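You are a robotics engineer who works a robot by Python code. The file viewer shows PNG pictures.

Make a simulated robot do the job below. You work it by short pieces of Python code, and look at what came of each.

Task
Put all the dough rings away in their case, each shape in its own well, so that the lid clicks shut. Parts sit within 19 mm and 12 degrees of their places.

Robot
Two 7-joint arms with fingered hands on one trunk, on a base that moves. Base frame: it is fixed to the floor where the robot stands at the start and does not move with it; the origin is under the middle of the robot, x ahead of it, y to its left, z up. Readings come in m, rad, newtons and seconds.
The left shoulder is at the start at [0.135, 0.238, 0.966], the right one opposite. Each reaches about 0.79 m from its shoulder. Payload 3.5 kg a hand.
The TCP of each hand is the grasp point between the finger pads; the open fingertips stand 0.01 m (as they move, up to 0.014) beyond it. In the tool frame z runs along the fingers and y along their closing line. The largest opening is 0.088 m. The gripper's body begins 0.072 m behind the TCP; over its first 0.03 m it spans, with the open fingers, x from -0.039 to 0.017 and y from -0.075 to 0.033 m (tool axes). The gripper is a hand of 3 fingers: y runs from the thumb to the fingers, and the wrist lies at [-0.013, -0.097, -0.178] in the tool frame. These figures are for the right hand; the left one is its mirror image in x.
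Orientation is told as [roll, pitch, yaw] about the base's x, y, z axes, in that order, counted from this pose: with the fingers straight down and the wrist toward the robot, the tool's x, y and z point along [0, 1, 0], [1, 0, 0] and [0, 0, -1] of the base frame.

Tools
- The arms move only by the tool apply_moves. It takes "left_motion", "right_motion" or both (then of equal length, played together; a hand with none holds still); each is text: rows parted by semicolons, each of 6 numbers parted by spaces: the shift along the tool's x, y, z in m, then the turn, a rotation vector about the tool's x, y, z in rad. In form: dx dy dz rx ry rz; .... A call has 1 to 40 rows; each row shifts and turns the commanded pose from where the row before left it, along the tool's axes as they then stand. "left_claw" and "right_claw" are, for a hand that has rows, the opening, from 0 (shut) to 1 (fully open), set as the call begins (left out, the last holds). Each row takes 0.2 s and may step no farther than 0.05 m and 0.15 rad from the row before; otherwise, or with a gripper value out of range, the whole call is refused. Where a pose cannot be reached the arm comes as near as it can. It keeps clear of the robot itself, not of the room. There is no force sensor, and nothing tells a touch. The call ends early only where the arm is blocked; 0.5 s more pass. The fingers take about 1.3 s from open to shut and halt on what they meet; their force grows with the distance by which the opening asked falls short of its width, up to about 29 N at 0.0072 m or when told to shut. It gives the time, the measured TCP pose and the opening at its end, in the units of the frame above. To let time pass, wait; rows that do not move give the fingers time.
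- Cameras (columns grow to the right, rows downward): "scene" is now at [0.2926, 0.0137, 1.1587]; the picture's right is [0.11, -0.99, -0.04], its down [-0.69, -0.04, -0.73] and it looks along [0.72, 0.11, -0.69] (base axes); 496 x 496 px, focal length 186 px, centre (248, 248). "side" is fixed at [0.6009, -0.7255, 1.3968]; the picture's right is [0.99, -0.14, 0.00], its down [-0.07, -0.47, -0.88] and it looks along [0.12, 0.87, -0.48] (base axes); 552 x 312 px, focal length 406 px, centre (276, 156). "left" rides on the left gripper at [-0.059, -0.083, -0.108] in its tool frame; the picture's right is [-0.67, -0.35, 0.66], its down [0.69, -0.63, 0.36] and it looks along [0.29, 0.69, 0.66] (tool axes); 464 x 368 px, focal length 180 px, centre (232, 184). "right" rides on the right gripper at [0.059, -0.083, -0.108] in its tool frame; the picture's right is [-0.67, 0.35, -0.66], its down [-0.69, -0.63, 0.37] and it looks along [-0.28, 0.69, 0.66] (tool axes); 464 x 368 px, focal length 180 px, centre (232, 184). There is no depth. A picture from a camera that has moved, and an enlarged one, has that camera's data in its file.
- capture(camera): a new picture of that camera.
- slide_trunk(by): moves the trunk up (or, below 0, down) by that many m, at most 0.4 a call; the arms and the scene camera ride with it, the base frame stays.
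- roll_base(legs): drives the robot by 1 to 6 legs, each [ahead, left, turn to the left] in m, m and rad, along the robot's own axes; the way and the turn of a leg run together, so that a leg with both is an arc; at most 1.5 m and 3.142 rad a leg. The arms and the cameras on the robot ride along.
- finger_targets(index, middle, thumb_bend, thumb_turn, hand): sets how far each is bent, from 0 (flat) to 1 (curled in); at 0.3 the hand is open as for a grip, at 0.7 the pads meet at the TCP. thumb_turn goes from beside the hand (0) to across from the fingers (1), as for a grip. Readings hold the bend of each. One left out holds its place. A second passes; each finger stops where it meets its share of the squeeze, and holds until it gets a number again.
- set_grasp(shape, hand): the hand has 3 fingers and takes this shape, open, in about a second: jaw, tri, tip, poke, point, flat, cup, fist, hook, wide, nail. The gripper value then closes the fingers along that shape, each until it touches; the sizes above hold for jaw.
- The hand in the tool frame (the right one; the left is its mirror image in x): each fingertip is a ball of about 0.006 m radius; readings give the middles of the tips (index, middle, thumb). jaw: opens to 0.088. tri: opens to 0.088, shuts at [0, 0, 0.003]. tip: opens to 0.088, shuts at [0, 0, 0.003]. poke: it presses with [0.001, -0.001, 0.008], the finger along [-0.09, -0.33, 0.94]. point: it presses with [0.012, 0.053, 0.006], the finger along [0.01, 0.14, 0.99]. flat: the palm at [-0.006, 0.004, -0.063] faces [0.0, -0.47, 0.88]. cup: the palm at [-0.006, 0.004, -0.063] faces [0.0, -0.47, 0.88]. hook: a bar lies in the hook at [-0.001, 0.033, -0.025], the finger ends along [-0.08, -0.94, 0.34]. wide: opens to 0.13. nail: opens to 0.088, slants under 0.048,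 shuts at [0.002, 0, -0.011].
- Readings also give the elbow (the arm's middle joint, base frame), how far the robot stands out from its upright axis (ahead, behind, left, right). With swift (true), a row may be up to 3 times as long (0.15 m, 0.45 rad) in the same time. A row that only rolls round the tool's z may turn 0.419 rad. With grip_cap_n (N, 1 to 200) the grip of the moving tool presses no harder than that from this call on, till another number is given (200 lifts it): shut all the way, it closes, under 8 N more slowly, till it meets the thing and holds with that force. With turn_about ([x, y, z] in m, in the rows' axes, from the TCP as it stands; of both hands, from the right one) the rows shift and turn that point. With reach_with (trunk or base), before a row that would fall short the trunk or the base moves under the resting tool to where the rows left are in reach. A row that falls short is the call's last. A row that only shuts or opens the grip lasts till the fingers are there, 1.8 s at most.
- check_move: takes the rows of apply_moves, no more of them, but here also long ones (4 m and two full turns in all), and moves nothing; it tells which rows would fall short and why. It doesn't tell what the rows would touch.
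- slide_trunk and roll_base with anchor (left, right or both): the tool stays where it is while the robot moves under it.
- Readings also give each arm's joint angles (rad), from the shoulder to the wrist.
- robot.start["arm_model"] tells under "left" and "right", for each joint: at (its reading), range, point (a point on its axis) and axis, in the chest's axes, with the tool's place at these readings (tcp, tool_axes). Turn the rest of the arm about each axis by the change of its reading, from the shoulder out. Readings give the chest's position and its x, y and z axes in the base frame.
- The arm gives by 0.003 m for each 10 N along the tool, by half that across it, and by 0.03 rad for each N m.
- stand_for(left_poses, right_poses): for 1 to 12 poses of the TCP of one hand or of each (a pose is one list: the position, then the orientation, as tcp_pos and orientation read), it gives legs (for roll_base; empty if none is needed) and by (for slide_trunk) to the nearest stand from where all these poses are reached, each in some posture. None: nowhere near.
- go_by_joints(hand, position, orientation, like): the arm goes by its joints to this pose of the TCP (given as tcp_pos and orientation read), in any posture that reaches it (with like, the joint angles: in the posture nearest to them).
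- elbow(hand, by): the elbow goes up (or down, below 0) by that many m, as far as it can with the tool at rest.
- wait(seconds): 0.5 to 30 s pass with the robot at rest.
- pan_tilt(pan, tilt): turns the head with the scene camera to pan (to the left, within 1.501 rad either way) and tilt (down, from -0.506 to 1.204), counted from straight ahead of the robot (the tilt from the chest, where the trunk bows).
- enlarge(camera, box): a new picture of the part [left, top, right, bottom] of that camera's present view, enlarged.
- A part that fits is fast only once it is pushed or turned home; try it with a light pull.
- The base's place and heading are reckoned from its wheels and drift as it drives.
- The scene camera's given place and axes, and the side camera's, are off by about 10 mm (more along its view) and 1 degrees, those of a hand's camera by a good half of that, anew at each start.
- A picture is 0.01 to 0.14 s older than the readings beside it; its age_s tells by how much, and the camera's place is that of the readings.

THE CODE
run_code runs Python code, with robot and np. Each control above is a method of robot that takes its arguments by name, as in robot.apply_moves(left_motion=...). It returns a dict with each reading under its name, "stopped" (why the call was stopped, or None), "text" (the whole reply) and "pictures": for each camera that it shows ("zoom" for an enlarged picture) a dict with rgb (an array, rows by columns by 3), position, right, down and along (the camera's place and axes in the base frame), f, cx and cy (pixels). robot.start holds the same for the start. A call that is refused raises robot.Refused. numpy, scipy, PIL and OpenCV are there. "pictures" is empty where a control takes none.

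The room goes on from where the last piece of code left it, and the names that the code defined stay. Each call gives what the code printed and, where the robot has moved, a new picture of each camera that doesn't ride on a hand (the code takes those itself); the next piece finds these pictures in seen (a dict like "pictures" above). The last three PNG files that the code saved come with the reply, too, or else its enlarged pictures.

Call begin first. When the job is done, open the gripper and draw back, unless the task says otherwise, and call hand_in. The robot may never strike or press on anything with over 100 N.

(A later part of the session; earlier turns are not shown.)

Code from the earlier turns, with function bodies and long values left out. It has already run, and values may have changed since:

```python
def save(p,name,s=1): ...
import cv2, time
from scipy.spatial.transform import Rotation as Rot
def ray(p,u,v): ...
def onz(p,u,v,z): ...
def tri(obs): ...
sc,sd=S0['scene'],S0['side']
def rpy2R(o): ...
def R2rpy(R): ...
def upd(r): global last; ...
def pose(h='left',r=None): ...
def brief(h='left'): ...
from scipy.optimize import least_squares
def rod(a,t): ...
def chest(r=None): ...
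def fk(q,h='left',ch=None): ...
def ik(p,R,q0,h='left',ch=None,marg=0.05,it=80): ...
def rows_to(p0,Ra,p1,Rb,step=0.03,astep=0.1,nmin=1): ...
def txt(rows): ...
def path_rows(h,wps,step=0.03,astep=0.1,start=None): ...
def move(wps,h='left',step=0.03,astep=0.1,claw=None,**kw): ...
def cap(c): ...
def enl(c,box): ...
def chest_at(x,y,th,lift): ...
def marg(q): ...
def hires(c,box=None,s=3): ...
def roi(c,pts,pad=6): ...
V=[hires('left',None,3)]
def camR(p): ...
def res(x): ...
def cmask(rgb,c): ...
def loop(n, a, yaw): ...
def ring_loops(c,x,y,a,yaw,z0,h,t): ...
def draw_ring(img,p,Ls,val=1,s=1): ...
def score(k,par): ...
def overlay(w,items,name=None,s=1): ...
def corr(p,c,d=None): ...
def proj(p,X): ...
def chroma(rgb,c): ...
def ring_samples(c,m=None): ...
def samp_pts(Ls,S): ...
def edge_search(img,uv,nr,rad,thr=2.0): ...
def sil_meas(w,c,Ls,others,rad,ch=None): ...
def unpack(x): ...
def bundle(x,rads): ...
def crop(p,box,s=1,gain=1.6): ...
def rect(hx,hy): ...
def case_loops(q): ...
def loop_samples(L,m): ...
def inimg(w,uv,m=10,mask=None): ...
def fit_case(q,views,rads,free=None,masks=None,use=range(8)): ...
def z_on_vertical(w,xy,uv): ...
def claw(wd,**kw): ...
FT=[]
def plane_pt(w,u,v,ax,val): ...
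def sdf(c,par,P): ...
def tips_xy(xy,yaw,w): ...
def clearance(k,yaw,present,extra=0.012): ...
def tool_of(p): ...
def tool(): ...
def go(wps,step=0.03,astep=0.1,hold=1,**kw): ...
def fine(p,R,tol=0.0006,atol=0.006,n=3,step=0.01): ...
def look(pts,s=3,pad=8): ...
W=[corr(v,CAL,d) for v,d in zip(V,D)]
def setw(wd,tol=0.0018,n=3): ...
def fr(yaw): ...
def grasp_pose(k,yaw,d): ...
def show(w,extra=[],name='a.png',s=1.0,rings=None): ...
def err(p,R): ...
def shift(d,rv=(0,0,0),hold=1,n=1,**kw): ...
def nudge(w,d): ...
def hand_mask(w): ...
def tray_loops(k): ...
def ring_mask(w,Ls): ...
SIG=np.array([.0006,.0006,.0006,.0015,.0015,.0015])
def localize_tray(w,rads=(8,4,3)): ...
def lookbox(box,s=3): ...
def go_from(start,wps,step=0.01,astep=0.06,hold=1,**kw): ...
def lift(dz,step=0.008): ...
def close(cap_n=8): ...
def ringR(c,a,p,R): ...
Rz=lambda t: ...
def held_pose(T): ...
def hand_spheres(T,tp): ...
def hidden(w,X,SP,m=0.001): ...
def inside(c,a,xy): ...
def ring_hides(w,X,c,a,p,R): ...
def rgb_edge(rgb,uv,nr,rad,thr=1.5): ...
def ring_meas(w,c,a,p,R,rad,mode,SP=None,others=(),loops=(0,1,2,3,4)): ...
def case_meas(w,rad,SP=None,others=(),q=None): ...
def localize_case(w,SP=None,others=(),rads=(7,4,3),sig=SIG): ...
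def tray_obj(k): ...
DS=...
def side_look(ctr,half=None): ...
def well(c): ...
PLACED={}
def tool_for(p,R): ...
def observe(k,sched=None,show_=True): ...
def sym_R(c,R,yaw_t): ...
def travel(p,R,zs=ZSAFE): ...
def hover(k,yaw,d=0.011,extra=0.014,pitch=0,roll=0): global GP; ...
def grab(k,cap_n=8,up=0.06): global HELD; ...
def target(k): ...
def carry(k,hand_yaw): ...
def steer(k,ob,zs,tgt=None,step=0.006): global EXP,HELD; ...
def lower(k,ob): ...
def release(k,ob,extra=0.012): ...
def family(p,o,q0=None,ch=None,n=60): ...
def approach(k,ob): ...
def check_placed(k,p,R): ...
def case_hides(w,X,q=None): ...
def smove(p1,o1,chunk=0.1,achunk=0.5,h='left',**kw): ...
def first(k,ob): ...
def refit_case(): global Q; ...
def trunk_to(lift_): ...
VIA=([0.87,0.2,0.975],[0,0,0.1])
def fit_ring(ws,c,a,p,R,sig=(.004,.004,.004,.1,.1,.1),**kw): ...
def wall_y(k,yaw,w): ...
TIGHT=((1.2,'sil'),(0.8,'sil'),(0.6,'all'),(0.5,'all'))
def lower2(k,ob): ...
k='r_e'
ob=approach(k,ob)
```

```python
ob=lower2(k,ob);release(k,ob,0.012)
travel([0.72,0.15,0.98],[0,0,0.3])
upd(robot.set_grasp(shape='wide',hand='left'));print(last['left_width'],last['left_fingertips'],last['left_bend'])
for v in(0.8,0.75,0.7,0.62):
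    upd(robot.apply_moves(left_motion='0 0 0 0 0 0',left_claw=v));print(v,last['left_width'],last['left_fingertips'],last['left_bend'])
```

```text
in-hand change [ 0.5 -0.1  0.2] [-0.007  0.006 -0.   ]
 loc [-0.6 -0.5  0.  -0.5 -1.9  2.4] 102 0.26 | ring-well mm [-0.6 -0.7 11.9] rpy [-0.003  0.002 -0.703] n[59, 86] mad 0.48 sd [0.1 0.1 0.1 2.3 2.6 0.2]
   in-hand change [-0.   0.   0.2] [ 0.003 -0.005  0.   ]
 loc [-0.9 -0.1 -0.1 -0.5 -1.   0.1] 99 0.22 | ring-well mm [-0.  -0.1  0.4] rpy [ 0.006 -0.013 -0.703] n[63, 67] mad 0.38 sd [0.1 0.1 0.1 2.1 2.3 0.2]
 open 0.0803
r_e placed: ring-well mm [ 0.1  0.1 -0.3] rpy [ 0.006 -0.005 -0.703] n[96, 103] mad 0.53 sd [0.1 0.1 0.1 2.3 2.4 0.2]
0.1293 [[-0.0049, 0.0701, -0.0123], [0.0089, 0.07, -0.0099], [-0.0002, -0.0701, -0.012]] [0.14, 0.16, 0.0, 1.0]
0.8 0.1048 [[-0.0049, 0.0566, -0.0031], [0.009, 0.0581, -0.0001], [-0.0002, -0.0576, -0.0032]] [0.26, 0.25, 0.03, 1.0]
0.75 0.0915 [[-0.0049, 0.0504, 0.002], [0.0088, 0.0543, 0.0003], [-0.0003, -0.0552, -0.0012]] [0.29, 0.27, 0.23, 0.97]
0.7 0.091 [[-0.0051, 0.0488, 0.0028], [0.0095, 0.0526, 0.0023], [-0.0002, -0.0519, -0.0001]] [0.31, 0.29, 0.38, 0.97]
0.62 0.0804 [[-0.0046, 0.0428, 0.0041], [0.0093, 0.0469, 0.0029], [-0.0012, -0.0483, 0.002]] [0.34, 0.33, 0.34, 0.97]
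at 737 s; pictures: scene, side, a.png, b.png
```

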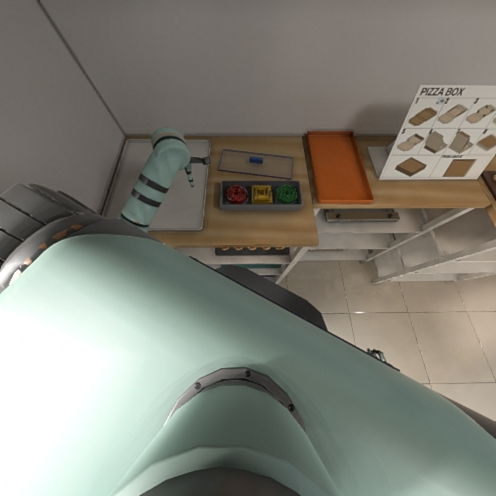

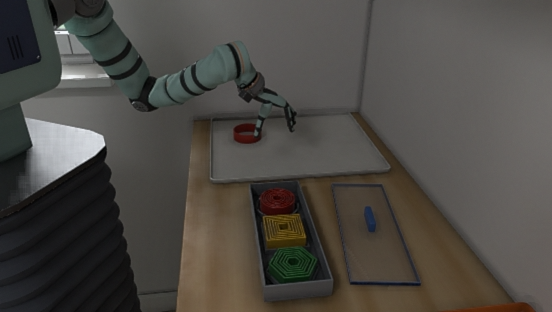

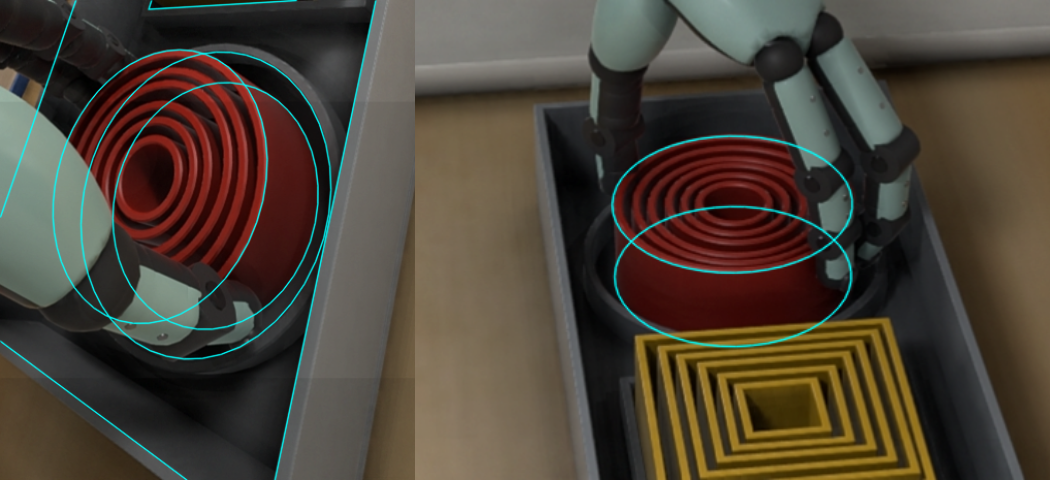

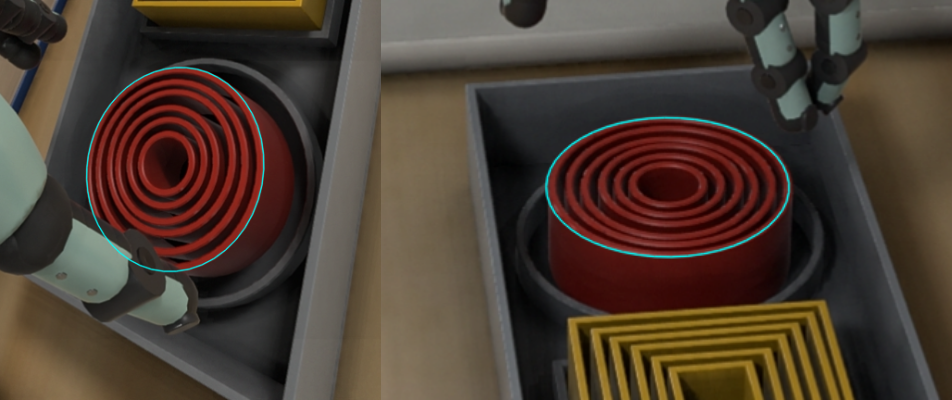

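```python
MAXW=0.13
def claw(wd,**kw): 
    upd(robot.apply_moves(left_motion='0 0 0 0 0 0',left_claw=float(np.clip(wd/MAXW,0,1)),**kw));return last['left_width']
_setw=setw
def setw(wd,**kw): return claw(0.101)
k='r_d';claw(0.101);travel([0.68,0.28,0.965],[0,0,0.6]);hover(k,0.6,d=0.006);print(last['left_fingertips']);grab(k,6);setw=_setw
travel([0.72,0.15,0.965],[0,0,0.2]);ob=carry(k,-0.7);ob=approach(k,ob)
```

```text
elbow lowered [0.3101, 0.3717, 1.0762] [0.3105, 0.3453, 1.0598]
r_d seen offset mm [-0.8  0.9 -0.9] dyaw 0.000 n[99] mad 0.15 sd [0.1 0.1 0.1 0.7 0.7 0.2] open 0.0979 elbow [0.3001, 0.338, 1.0526]
[[-0.0048, 0.0547, 0.0002], [0.0082, 0.0559, 0.0001], [-0.0005, -0.0564, -0.0016]]
 gripped 0.0834 of 0.08360000000000001 after lift 0.0812 [[-0.0045, 0.0435, 0.0039], [0.0092, 0.0426, 0.0031], [-0.0003, -0.0488, 0.001]]
 elbow [0.4456, 0.2628, 1.0439] q [0.12, 0.538, -0.152, 1.93, 0.916, -1.494, 0.593]
 loc [ 0.3 -0.3 -0.5 -0.5 -4.5  0.1] 102 0.34 | ring-well mm [-1.4  1.2 38.6] rpy [-0.012 -0.005 -1.305] n[69, 89] mad 0.46 sd [0.1 0.1 0.1 1.5 1.6 0.2]
   in-hand change [-0.2 -1.6  1.9] [ 0.004 -0.014 -0.   ]
 loc [ 0.1 -0.  -0.5 -0.5 -1.8  1.3] 119 0.35 | ring-well mm [-0.2  0.1 30.9] rpy [ 0.012  0.007 -1.305] n[71, 91] mad 0.51 sd [0.1 0.1 0.1 1.7 1.8 0.2]
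at 760 s; pictures: scene, side, a.png
```

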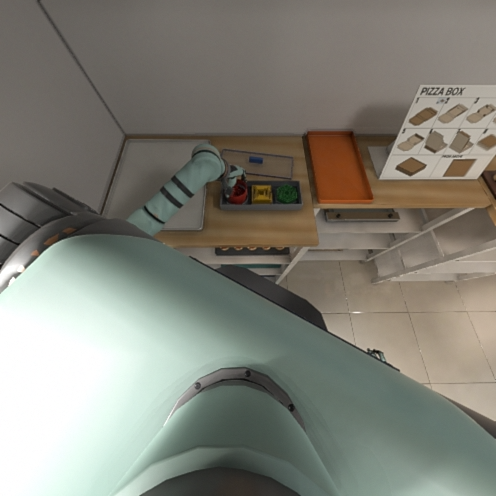

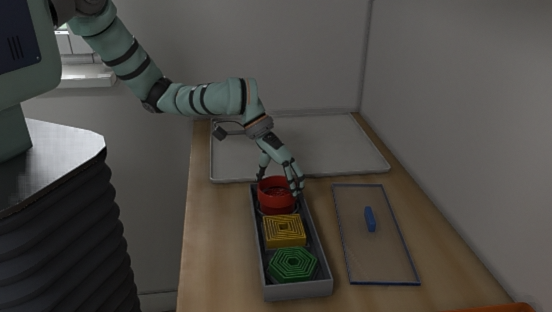

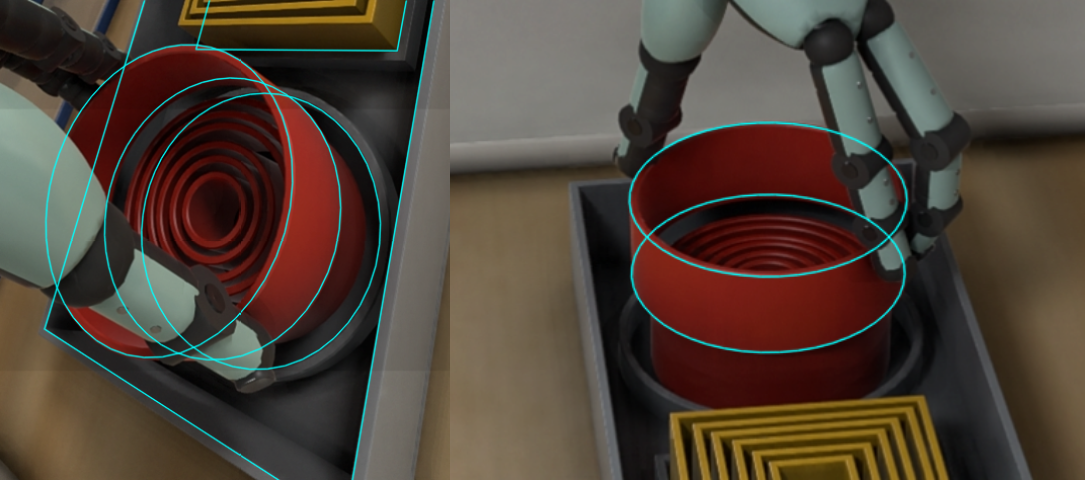

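```python
ob=lower2(k,ob);release(k,ob,0.0135)
upd(robot.set_grasp(shape='jaw',hand='left'));MAXW=0.088
travel([0.80,0.06,1.0],[0,0,0]);upd(robot.wait(seconds=0.5))
VL=[lookbox([200,0,464,368],3)]
save(VL[0],'c.png')
```

```text
in-hand change [ 0.1 -0.3  0.1] [-0.     0.011  0.   ]
 loc [ 0.4  1.2 -0.9  0.2 -6.2 -0.1] 108 0.26 | ring-well mm [-0.1  0.2 12.1] rpy [ 0.004  0.003 -1.304] n[57, 85] mad 0.44 sd [0.1 0.1 0.1 1.8 2.5 0.2]
   in-hand change [ 0.2 -0.1  0.3] [0.004 0.002 0.   ]
 loc [-0.1 -0.8 -0.5 -0.8 -4.4 -0.3] 97 0.24 | ring-well mm [-0.2  0.1  0.1] rpy [-0.004 -0.001 -1.305] n[47, 64] mad 0.39 sd [0.1 0.1 0.1 2.  2.8 0.2]
 open 0.1003
r_d placed: ring-well mm [-0.5  0.6 -0.3] rpy [-0.002  0.005 -1.305] n[62, 97] mad 0.38 sd [0.1 0.1 0.1 1.9 2.2 0.2]
at 772 s; pictures: scene, side, a.png, b.png, c.png
```

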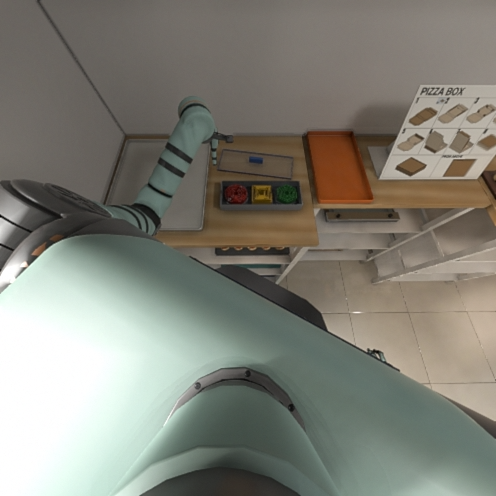

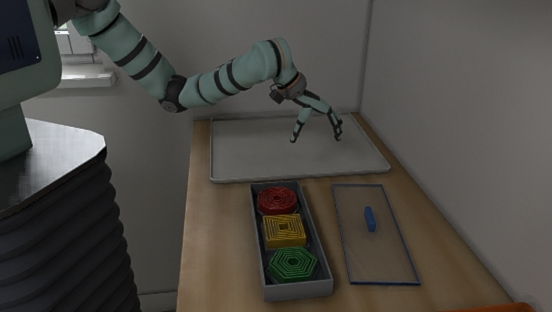

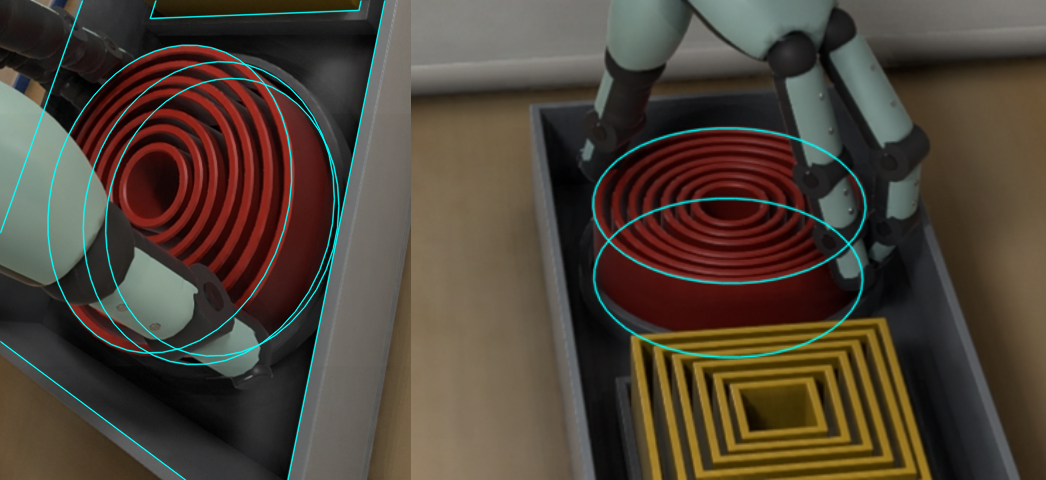

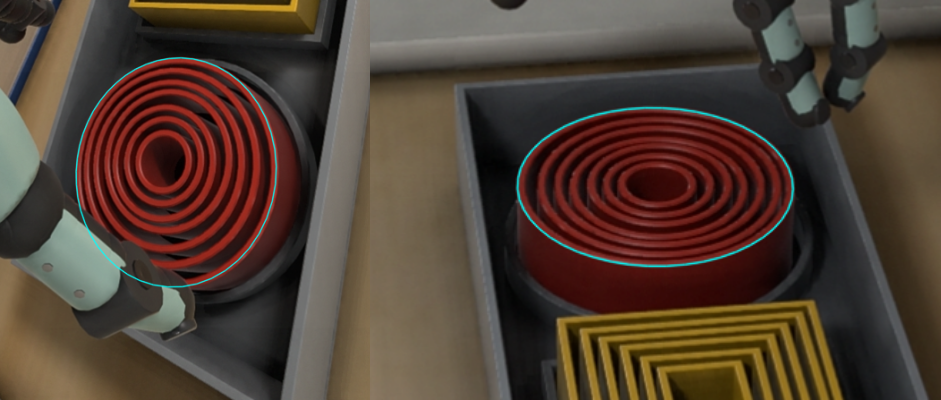

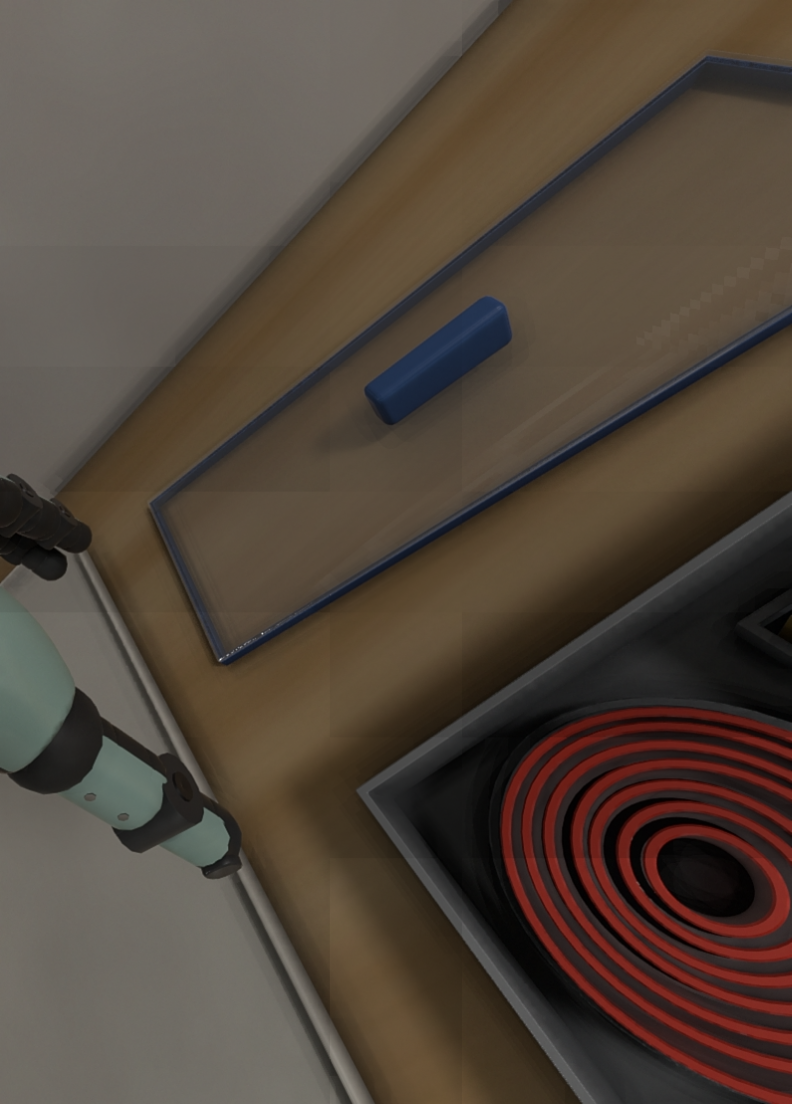

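```python
vs2=nudge(hires('side',[325,178,425,292],6),DS);save({'rgb':np.clip(vs2['rgb']*1.5,0,255)},'a.png',1.3)
travel([0.87,-0.12,0.96],[0,0,-0.3]);upd(robot.wait(seconds=0.5));brief()
VL.append(lookbox([200,0,464,368],4));save({'rgb':np.clip(VL[-1]['rgb']*1.4,0,255)},'b.png',0.85)
```

```text
left p [0.8709, -0.1182, 0.9583] o [-0.003, -0.002, -0.295] w 0.085 elb [0.5613, 0.1082, 1.1151] q [0.761, 0.363, -0.241, 1.087, 0.604, -1.367, 0.888] out [0.695, 0.258, 0.377, 0.483]
at 775 s; pictures: scene, side, a.png, b.png
```

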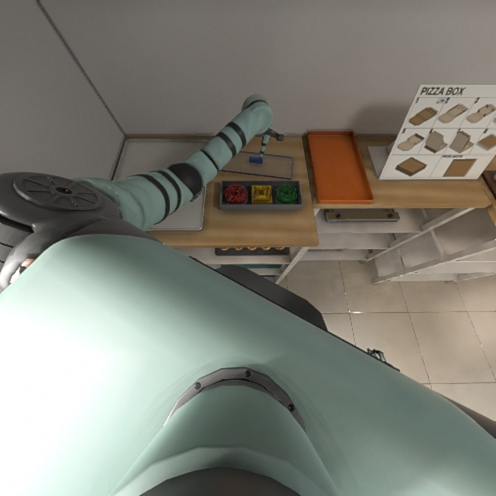

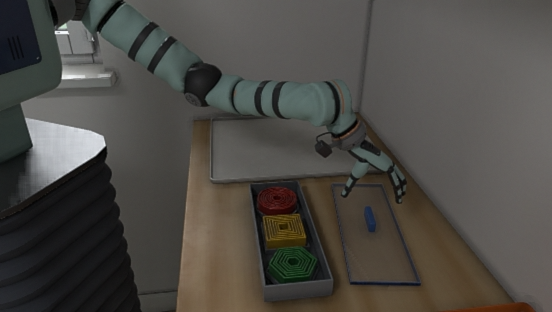

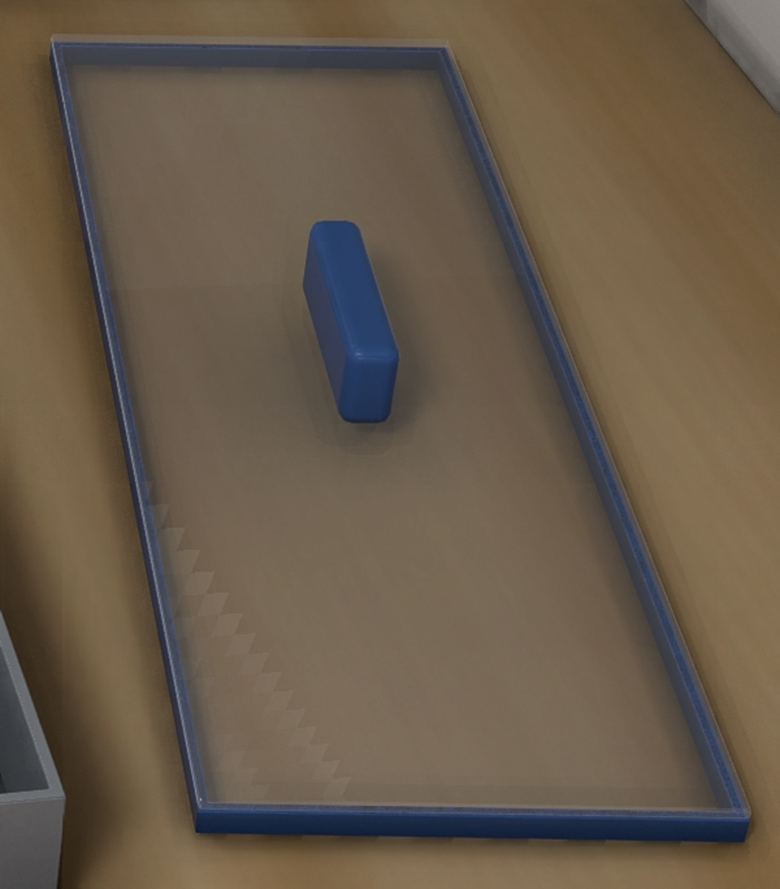

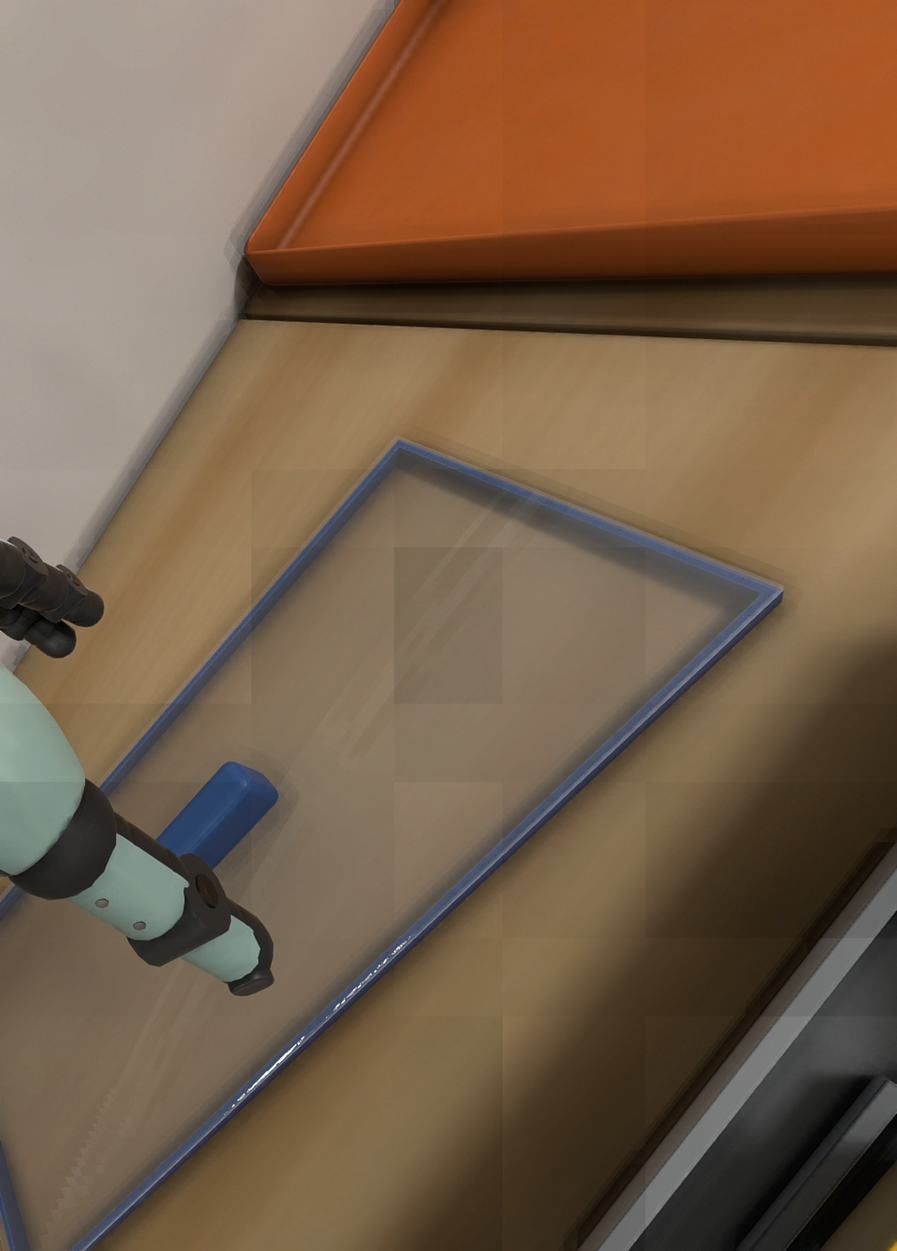

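```python
def lid_loops(dm,p,R):
    hx,hy,t,h=dm;f=lambda L,z:np.c_[L,np.full(4,z)]@R.T+p
    return [f(rect(hx,hy),h),f(rect(hx-t,hy-t),h),f(rect(hx,hy),0),f(rect(hx-t,hy-t),0)]
SL=np.array([(l,j,f) for l in range(4) for j in range(4) for f in np.linspace(0.04,0.96,40 if j%2 else 18)])
def lid_meas(w,dm,p,R,rad,SP=None,extra_hide=None):
    Ls=lid_loops(dm,p,R);X,T=samp_pts(Ls,SL);uv=proj(w,X);t=proj(w,X+0.002*T)-uv;t/=np.linalg.norm(t,axis=1)[:,None];nr=np.c_[t[:,1],-t[:,0]]
    cam=R.T@(w['position']-p);l=SL[:,0].astype(int);j=SL[:,1].astype(int)
    Nl=np.array([[0,1,0],[-1,0,0],[0,-1,0],[1,0,0]],float)[j];Xl=(X-p)@R;facing=((cam-Xl)*Nl).sum(1)>0
    ok=((l==0)&~facing)|((l==2)&facing)|((l==1)&facing)|((l==3)&~facing)
    N=(Nl*np.where(l%2,-1,1)[:,None])@R.T;nr*=np.sign(((proj(w,X+0.001*N)-uv)*nr).sum(1))[:,None]
    ok&=inimg(w,uv,rad+5)&(((X-w['position'])@w['along'])>0.03)
    if SP is not None:ok&=~hidden(w,X,SP,0.003)
    if extra_hide is not None:ok&=~extra_hide(w,X)
    if not ok.any():return None
    rgb=w['rgb'].astype(np.float32);off,good=edge_search(rgb[...,2]-rgb[...,0],uv[ok],nr[ok],rad,1.5);idx=np.where(ok)[0][good]
    return w,SL[idx],uv[idx]+off[good][:,None]*nr[idx],nr[idx]
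def fit_lid(ws,dm,p,R,mms=(4,2.5,1.5,1,1),sig=(.005,.005,.005,.1,.1,.1),dsig=None,SPs=None):
    z=np.zeros(10);sg=np.r_[sig,dsig if dsig is not None else [1e-6]*4];dm=np.array(dm)
    f=lambda z:(dm+z[6:],p+z[:3],Rot.from_rotvec(z[3:6]).as_matrix()@R)
    for mm in mms:
        M=[lid_meas(w,*f(z),max(2.5,mm*1e-3*w['f']/np.linalg.norm(p-w['position'])),None if SPs is None else SPs[i]) for i,w in enumerate(ws)];M=[m for m in M if m is not None]
        s=least_squares(lambda z:np.concatenate([((proj(w,samp_pts(lid_loops(*f(z)),S)[0])-uv)*nr).sum(1) for w,S,uv,nr in M]+[z/sg]),z,loss='cauchy',f_scale=max(0.7,mm/1.5),x_scale=np.minimum(sg,1e-3));z=s.x
    return (*f(z),'n%s mad %.2f'%([len(m[1]) for m in M],np.median(np.abs(s.fun[:-10]))))
cs=np.array([onz(vs2,u/1.3,v/1.3,0.861) for u,v in[(196,833),(747,842)]]+[onz(vs2,u/1.3,v/1.3,0.867) for u,v in[(448,47),(51,41)]]);print(cs)
lp=np.r_[cs.mean(0)[:2],0.861];d_=cs[1]-cs[0]+cs[2]-cs[3];ly=np.arctan2(d_[1],d_[0])
DM=[np.linalg.norm(cs[1]-cs[0])/2,np.linalg.norm((cs[2]-cs[1])[:2])/2,0.002,0.006];print(DM,ly)
views=[vs2]+VL+[W[i] for i in(0,1,2,3,6,9)]
SPs=[None]+[hand_spheres(w['tool'],w['tips']) for w in VL]+[hand_spheres(tool_of(V[i]),FT[0][1]) for i in(0,1,2,3,6,9)]
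DM,lp,lR,info=fit_lid(views,DM,lp,Rz(ly),sig=(.005,.005,.005,.002,.002,.05),dsig=[.003,.003,.002,.003],SPs=SPs)
print(DM,lp,Rot.from_matrix(lR).as_euler('xyz'),info)
def handle_loops(p,R,hx=0.006,hy=0.028,z0=0.008,z1=0.03): return [np.c_[rect(hx,hy),np.full(4,z)]@R.T+p for z in(z0,z1)]
A=overlay(vs2,lid_loops(DM,lp,lR)[::2]+handle_loops(lp,lR));B=overlay(VL[0],lid_loops(DM,lp,lR)[::2]+handle_loops(lp,lR))[:A.shape[0]]
save({'rgb':np.hstack([A,B])},'a.png')
```

```text
[[ 0.8011 -0.2384  0.861 ]
 [ 0.9224 -0.2572  0.861 ]
 [ 0.9718  0.0572  0.867 ]
 [ 0.8503  0.0763  0.867 ]]
[np.float64(0.06136822463779005), np.float64(0.15913285950850356), 0.002, 0.006] -0.15497266581055363
[0.0612 0.1588 0.0028 0.0066] [ 0.886  -0.0908  0.8607] [-0.0004  0.0004 -0.1541] n[223, 118, 58, 135, 193, 82, 69, 136, 164] mad 0.27
at 775 s; pictures: a.png
```

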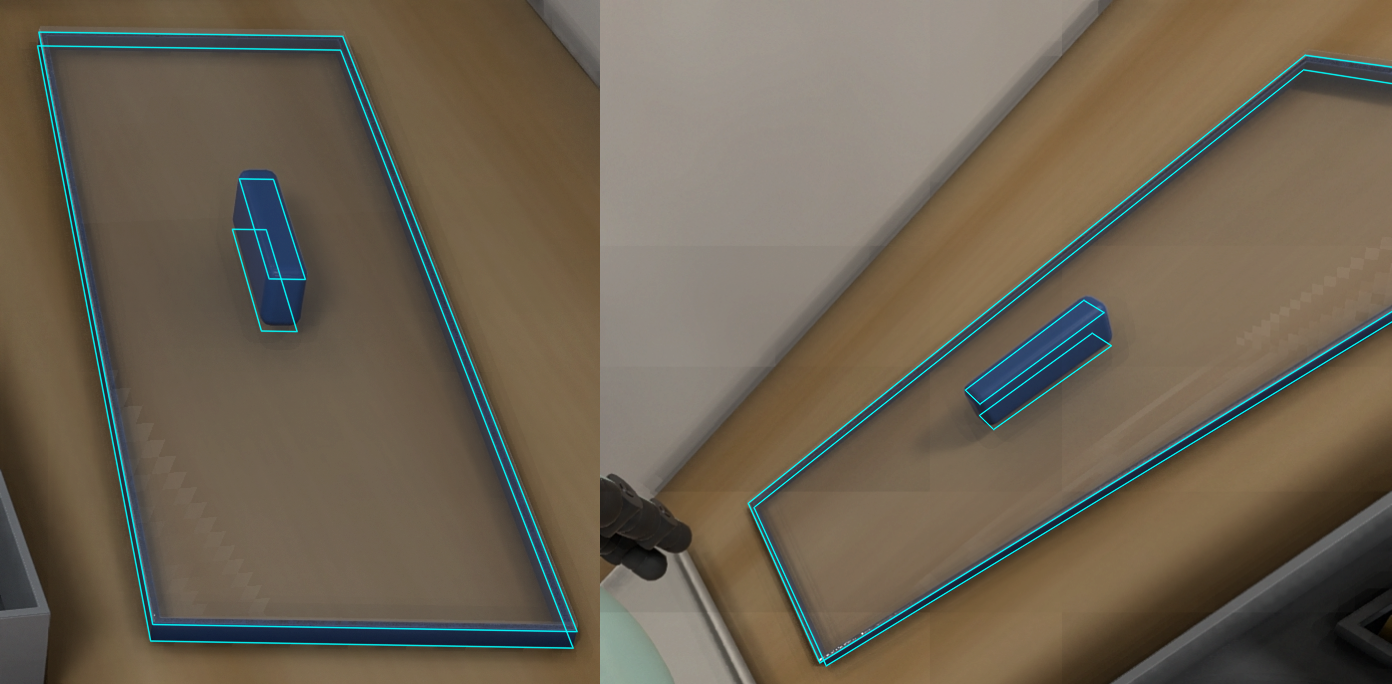

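```python
Q=refit_case()
ly=np.arctan2(lR[1,0],lR[0,0]);f_,l_=fr(ly)
gp=lp+[0,0,0.0245]-0.001*l_;Rg=rpy2R([0,0,ly])
setw(0.032);travel(gp+[0,0,0.035],Rg);upd(robot.wait(seconds=0.5));brief()
w=lookbox([200,0,464,368],3);SP=hand_spheres(w['tool'],w['tips'])
_,p2,R2,info=fit_lid([w],DM,lp,lR,mms=(2,1,1),sig=(.002,.002,.0007,.001,.001,.003),SPs=[SP]);print((p2-lp)*1000,Rot.from_matrix(R2@lR.T).as_rotvec(),info)
T=go_from(w['tool'],[(gp+(p2-lp)*[1,1,0]+[0,0,0.025],Rg),(gp+(p2-lp)*[1,1,0],Rg)],step=0.008)
print(close(18),last['left_fingertips'])
HELD=(T[1].T@(p2-T[0]),T[1].T@R2)
lift(0.012,0.004);upd(robot.wait(seconds=0.5))
def lid_observe(guess=None,mms=(5,3,1.5,1,0.8),name='a.png',hand=True):
    p,R=held_pose(tool()) if guess is None else guess;s_=nudge(sd,DS);uv=proj(s_,np.vstack(lid_loops(DM,p,R)))
    ws=nudge(hires('side',[uv[:,0].min()-8,uv[:,1].min()-14,uv[:,0].max()+8,uv[:,1].max()+16],5),DS)
    w=lookbox([200,0,464,368],3);SP=hand_spheres(w['tool'],w['tips'])
    if guess is None:p,R=held_pose(w['tool'])
    big=np.vstack([SP]+[np.r_[w['tool'][0]+w['tool'][1]@np.array(a),r] for a,r in(([0.013,-0.097,-0.178],0.06),([0.01,-0.06,-0.12],0.05),([-0.059,-0.083,-0.108],0.03))])
    _,p,R,info=fit_lid([ws,w] if hand else [ws],DM,p,R,mms=mms,SPs=[big,SP])
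    print('lid-case mm',np.round((p-np.r_[Q[:2],Q[6]-DM[3]])*1000,2),'rpy mrad',np.round((Rot.from_matrix(R).as_euler('xyz')-[0,0,Q[2]])*1000,1),info)
    A=overlay(ws,lid_loops(DM,p,R)[::2]);B=overlay(w,lid_loops(DM,p,R)[::2]);B=cv2.resize(B,None,fx=A.shape[0]/B.shape[0],fy=A.shape[0]/B.shape[0],interpolation=cv2.INTER_AREA)
    save({'rgb':np.hstack([A,B[:A.shape[0]]])},name)
    return w,ws,p,R
ob=lid_observe();print(last['left_width'])
```

```text
case shift [ 0.64 -0.05 -1.53] 395 0.21490281470632572
left p [0.8846, -0.0891, 0.9206] o [0.004, 0.003, -0.153] w 0.0319 elb [0.5598, 0.1105, 1.1133] q [0.754, 0.36, -0.241, 0.953, 0.492, -1.258, 0.972] out [0.681, 0.258, 0.376, 0.483]
[-0.5166  1.5157 -0.2589] [0.0003 0.0001 0.0003] n[125] mad 0.09
0.0086 [[-0.0047, 0.0105, 0.0026], [0.008, 0.01, 0.0034], [-0.0002, -0.0113, 0.0024]]
lid-case mm [179.28  13.25 -18.44] rpy mrad [  -9.5   17.9 -150.6] n[34, 101] mad 0.16
0.0086
at 786 s; pictures: scene, side, a.png
```

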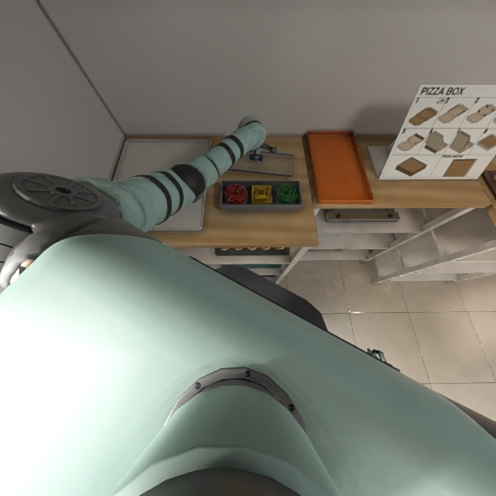

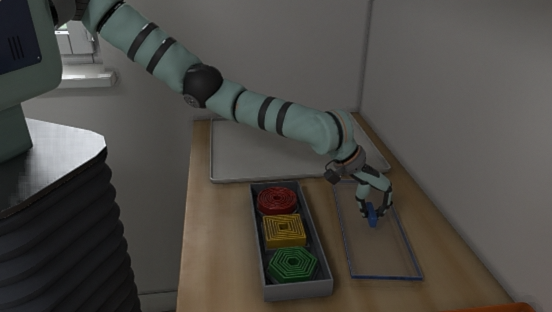

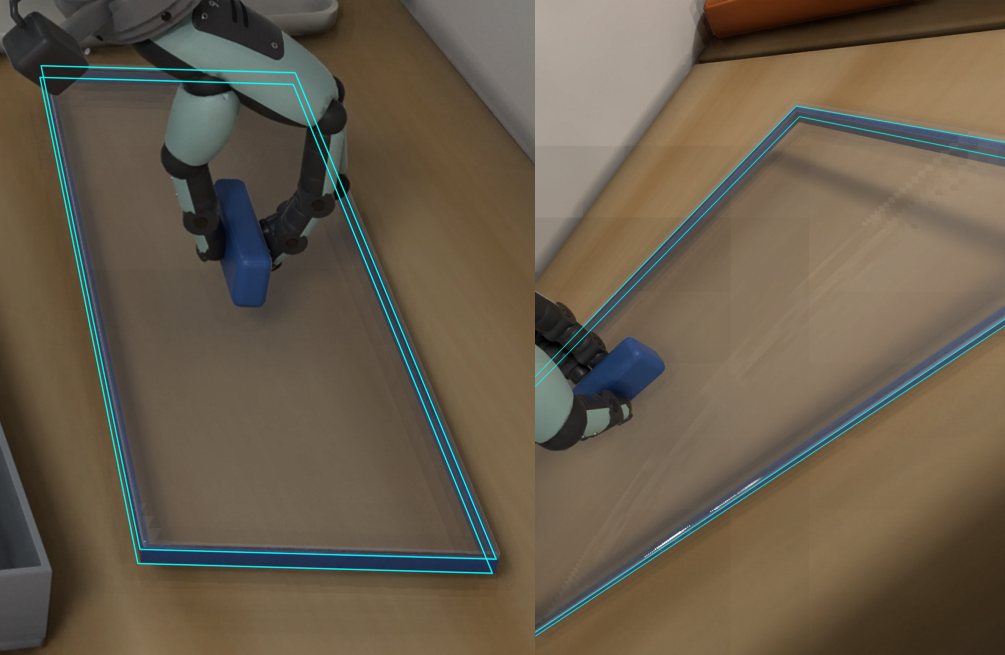

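```python
q_=refit_case()
def joint_fit(ws,w,p,R,SP,big,mms=(4,2.5,1.5,1,0.8),usecase=True):
    z=np.zeros(12);sg=np.r_[.005,.005,.005,.1,.1,.1,SIG*1.5]
    f=lambda z:(DM,p+z[:3],Rot.from_rotvec(z[3:6]).as_matrix()@R)
    oth=[PLACED[k] for k in('r_d','y_a','g_f')]
    for mm in mms:
        ww=nudge(w,z[6:]);rs=max(2.5,mm*1e-3*ws['f']/0.8);rh=max(3,mm*1e-3*w['f']/0.18)
        A=lid_meas(ws,*f(z),rs,big);B=lid_meas(ww,*f(z),rh,SP)
        if usecase:
            X,uv,nr=[np.vstack(a) for a in zip(*case_meas(ww,min(rh,6),SP,oth))]
            m=ring_mask(ww,lid_loops(*f(z)));m=cv2.dilate(m,np.ones((13,13),np.uint8));ok=m[uv[:,1].astype(int),uv[:,0].astype(int)]==0;X,uv,nr=X[ok],uv[ok],nr[ok]
        else:X,uv,nr=np.zeros((0,3)),np.zeros((0,2)),np.zeros((0,2))
        def res(z):
            ww=nudge(w,z[6:]);L=lid_loops(*f(z))
            return np.r_[((proj(ws,samp_pts(L,A[1])[0])-A[2])*A[3]).sum(1),((proj(ww,samp_pts(L,B[1])[0])-B[2])*B[3]).sum(1),((proj(ww,X)-uv)*nr).sum(1),z/sg]
        s=least_squares(res,z,loss='soft_l1',f_scale=max(0.6,mm/1.5),x_scale=1e-3);z=s.x
    r=np.abs(s.fun);a,b=len(A[1]),len(B[1])
    return nudge(w,z[6:]),f(z)[1],f(z)[2],'n %d %d %d mad %.2f %.2f %.2f cam %s'%(a,b,len(X),np.median(r[:a]),np.median(r[a:a+b]),np.median(r[a+b:-12]) if len(X) else 0,np.round(z[6:]*1000,1))
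def lid_observe(guess=None,mms=(4,2.5,1.5,1,0.8),name='a.png',usecase=True):
    p,R=held_pose(tool()) if guess is None else guess;s_=nudge(sd,DS);uv=proj(s_,np.vstack(lid_loops(DM,p,R)))
    ws=nudge(hires('side',[uv[:,0].min()-8,uv[:,1].min()-14,uv[:,0].max()+8,uv[:,1].max()+18],5),DS)
    w=lookbox([200,0,464,368],3);SP=hand_spheres(w['tool'],w['tips'])
    if guess is None:p,R=held_pose(w['tool'])
    big=np.vstack([SP]+[np.r_[w['tool'][0]+w['tool'][1]@np.array(a),r] for a,r in(([0.013,-0.097,-0.178],0.05),([0.01,-0.06,-0.12],0.04),([-0.059,-0.083,-0.108],0.025))])
    w,p,R,info=joint_fit(ws,w,p,R,SP,big,mms,usecase)
    print('lid-case mm',np.round((p-np.r_[Q[:2],Q[6]-DM[3]])*1000,2),'rpy mrad',np.round((Rot.from_matrix(R).as_euler('xyz')-[0,0,Q[2]])*1000,1),info)
    A=overlay(ws,lid_loops(DM,p,R)[::2]);B=overlay(w,lid_loops(DM,p,R)[::2]);B=cv2.resize(B,None,fx=A.shape[0]/B.shape[0],fy=A.shape[0]/B.shape[0],interpolation=cv2.INTER_AREA)
    save({'rgb':np.hstack([A,B[:A.shape[0]]])},name)
    return w,ws,p,R
def lid_steer(ob,zs,step=0.004,**kw):
    global HELD
    w,ws,p,R=ob;Pt,Rt=w['tool'];HELD=(Rt.T@(p-Pt),Rt.T@R)
    return go_from(w['tool'],[tool_for(np.r_[Q[:2],Q[6]-DM[3]+z],Rz(Q[2])) for z in zs],step=step,**kw)
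ob=lid_observe(usecase=False,name='b.png')
w,ws,p,R=ob;Pt,Rt=w['tool'];HELD=(Rt.T@(p-Pt),Rt.T@R)
go_from(w['tool'],[tool_for(np.r_[p[:2],0.925],Rz(ly)),tool_for(np.r_[Q[:2],0.925],Rz(Q[2])),tool_for(np.r_[Q[:2],Q[6]+0.012],Rz(Q[2]))],step=0.012,astep=0.03);brief()
upd(robot.wait(seconds=0.5));ob=lid_observe()
```

```text
case shift [ 0.01 -0.    0.21] 386 0.1839418589646849
lid-case mm [180.49  12.91 -18.51] rpy mrad [ -10.6   19.3 -152. ] n 143 105 0 mad 0.08 0.18 0.00 cam [ 1.1 -0.7 -0.3  0.7 -1.  -0.9]
left p [0.706, -0.1047, 0.9333] o [0.004, -0.021, -0.007] w 0.008 elb [0.4582, 0.1393, 1.0315] q [0.356, 0.227, -0.38, 1.747, 0.414, -1.913, 1.55] out [0.519, 0.259, 0.354, 0.483]
lid-case mm [ 0.12  0.73 18.27] rpy mrad [-32.  -12.4 -30.2] n 152 112 153 mad 0.15 0.17 0.36 cam [-0.2 -1.7  0.   2.4 -0.4 -0.1]
at 791 s; pictures: scene, side, b.png, a.png
```

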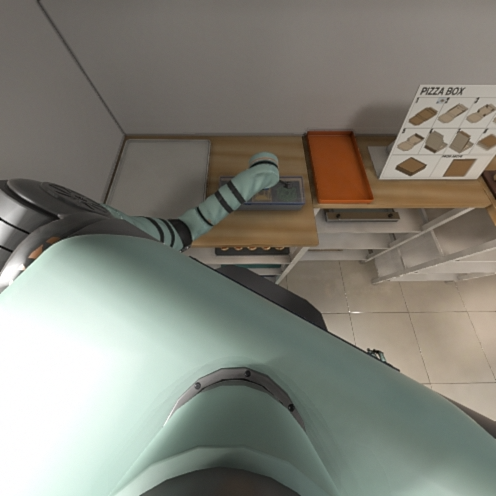

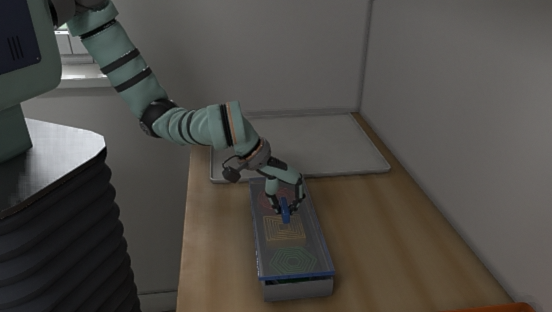

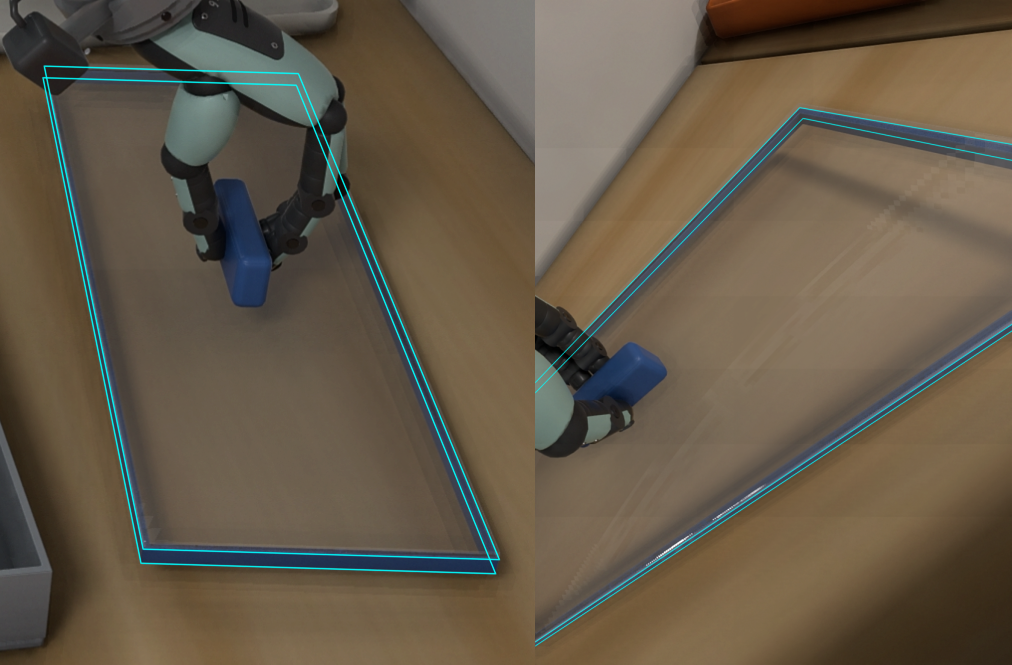

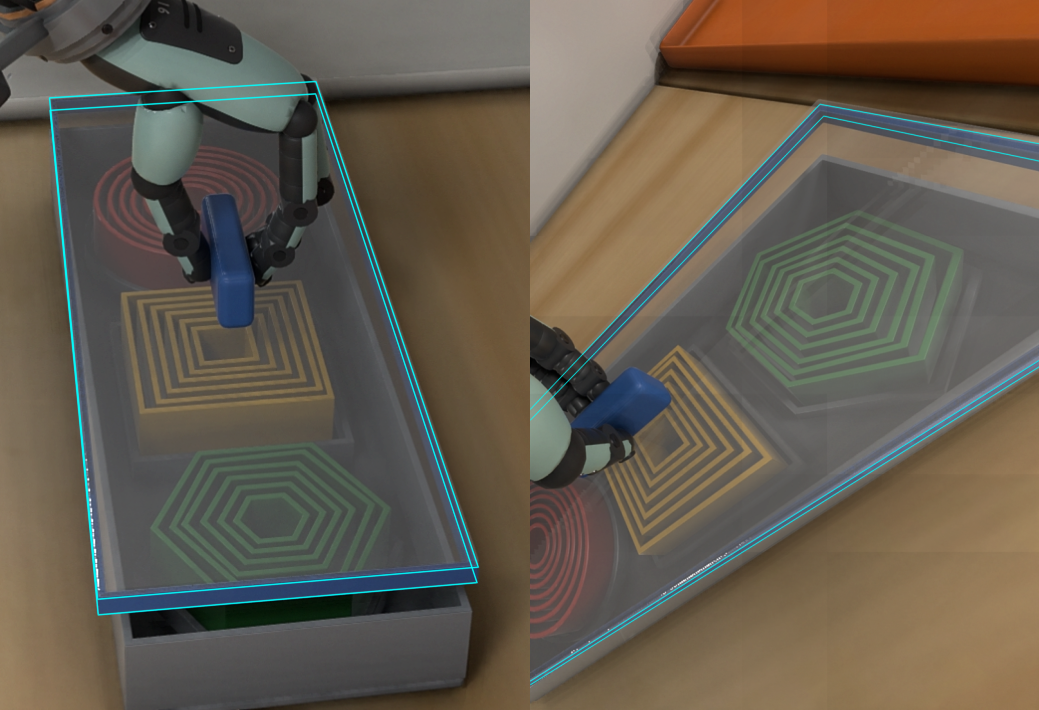

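```python
lid_steer(ob,[0.017],astep=0.01,hold=3);ob=lid_observe()
upd(robot.wait(seconds=2));ob=lid_observe()
lid_steer(ob,[0.013],astep=0.01,hold=3);ob=lid_observe()
```

```text
lid-case mm [-1.19 -0.77 16.6 ] rpy mrad [  5.3 -22.4  15.1] n 130 110 177 mad 0.13 0.15 0.44 cam [ 0.  -0.6 -1.4  2.6 -0.7  1.4]
lid-case mm [-1.13 -0.82 16.52] rpy mrad [  3.9 -24.2  15.4] n 136 112 168 mad 0.14 0.09 0.46 cam [ 0.2 -0.3 -1.1  1.6  0.3  1.1]
lid-case mm [ 1.03  0.41 13.12] rpy mrad [-6.  -8.5 19.9] n 142 109 155 mad 0.13 0.14 0.41 cam [ 1.  -1.7 -0.4  0.7 -4.4  1.8]
at 796 s; pictures: scene, side, a.png
```

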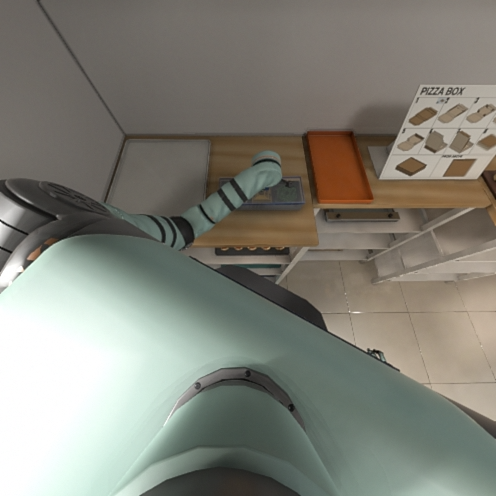

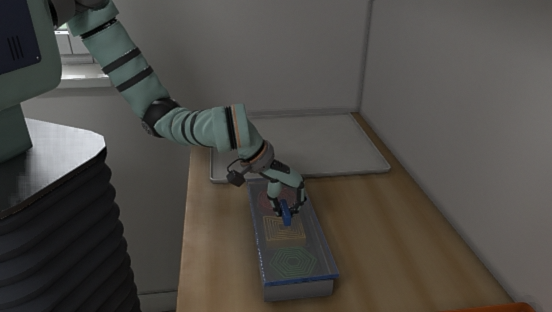

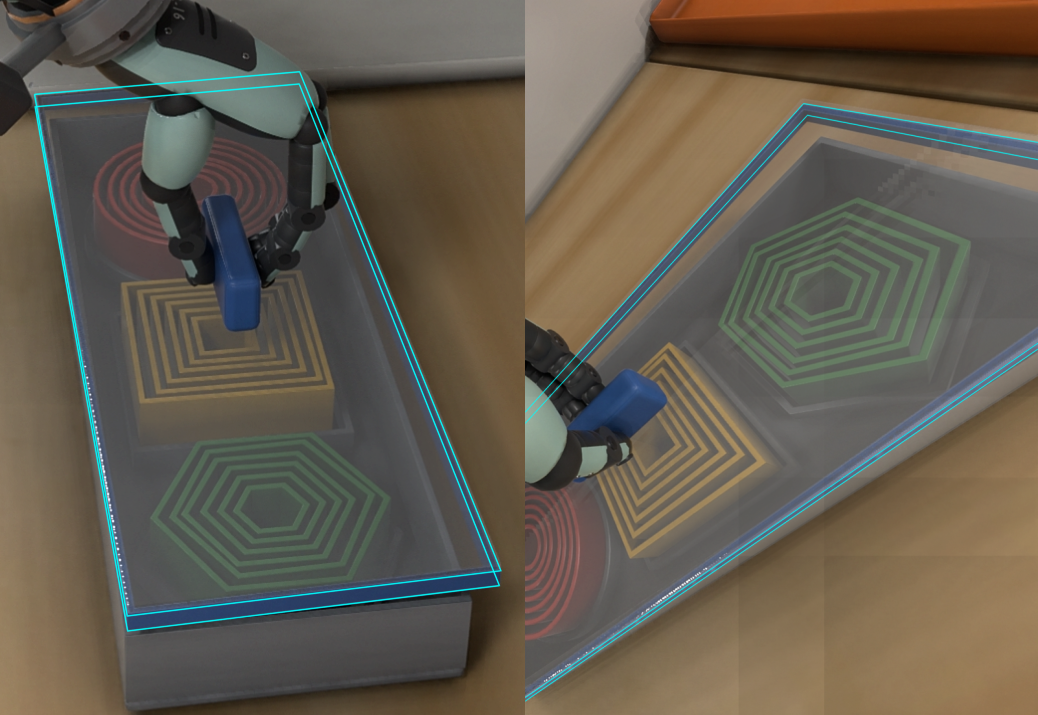

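```python
def lid_iter(ob,zs,**kw):
    w,ws,p,R=ob;Pt,Rt=w['tool'];E=lid_steer(ob,zs,astep=0.01,hold=3,**kw);H0=HELD
    ob=lid_observe();P2,R2=ob[0]['tool']
    print('   cmd turn',np.round(Rot.from_matrix(E[1]@Rt.T).as_rotvec()*1000,1),'tool err',np.round((P2-E[0])*1000,1),np.round(Rot.from_matrix(R2@E[1].T).as_rotvec()*1000,1),
      'in-hand',np.round(Rot.from_matrix(ob[3]@(R2@H0[1]).T).as_rotvec()*1000,1),last['left_width'])
    return ob
for i in range(3): ob=lid_iter(ob,[0.012])
```

```text
lid-case mm [ 0.26 -0.   11.64] rpy mrad [ 4.9 -0.9  1.2] n 145 110 123 mad 0.11 0.10 0.38 cam [-0.5  0.3  0.4 -1.1 -0.9  0.3]
   cmd turn [  5.9   8.6 -19.9] tool err [ 0.2  0.2 -0.2] [ 1.1  2.5 -0.8] in-hand [ 3.8 -3.4  2. ] 0.0082
lid-case mm [ 0.19 -0.34 12.  ] rpy mrad [-3.  -1.8  2.5] n 139 113 145 mad 0.10 0.14 0.78 cam [ 0.3  0.2  0.1  1.8 -6.6 -1.2]
   cmd turn [-4.9  0.9 -1.2] tool err [ 0.2 -0.7 -0.1] [ 0.  -4.8  2.8] in-hand [-3.   2.9 -0.4] 0.0082
lid-case mm [-0.92 -0.33 11.95] rpy mrad [-2.3 -9.7  3.3] n 115 108 165 mad 0.26 0.12 0.54 cam [-1.2 -0.  -0.9  3.1 -9.9  1.2]
   cmd turn [ 3.   1.8 -2.5] tool err [-1.2 -0.1  0.3] [-2.1 -6.1  3.1] in-hand [-0.1 -3.5  0.2] 0.0082
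at 799 s; pictures: scene, side, a.png
```

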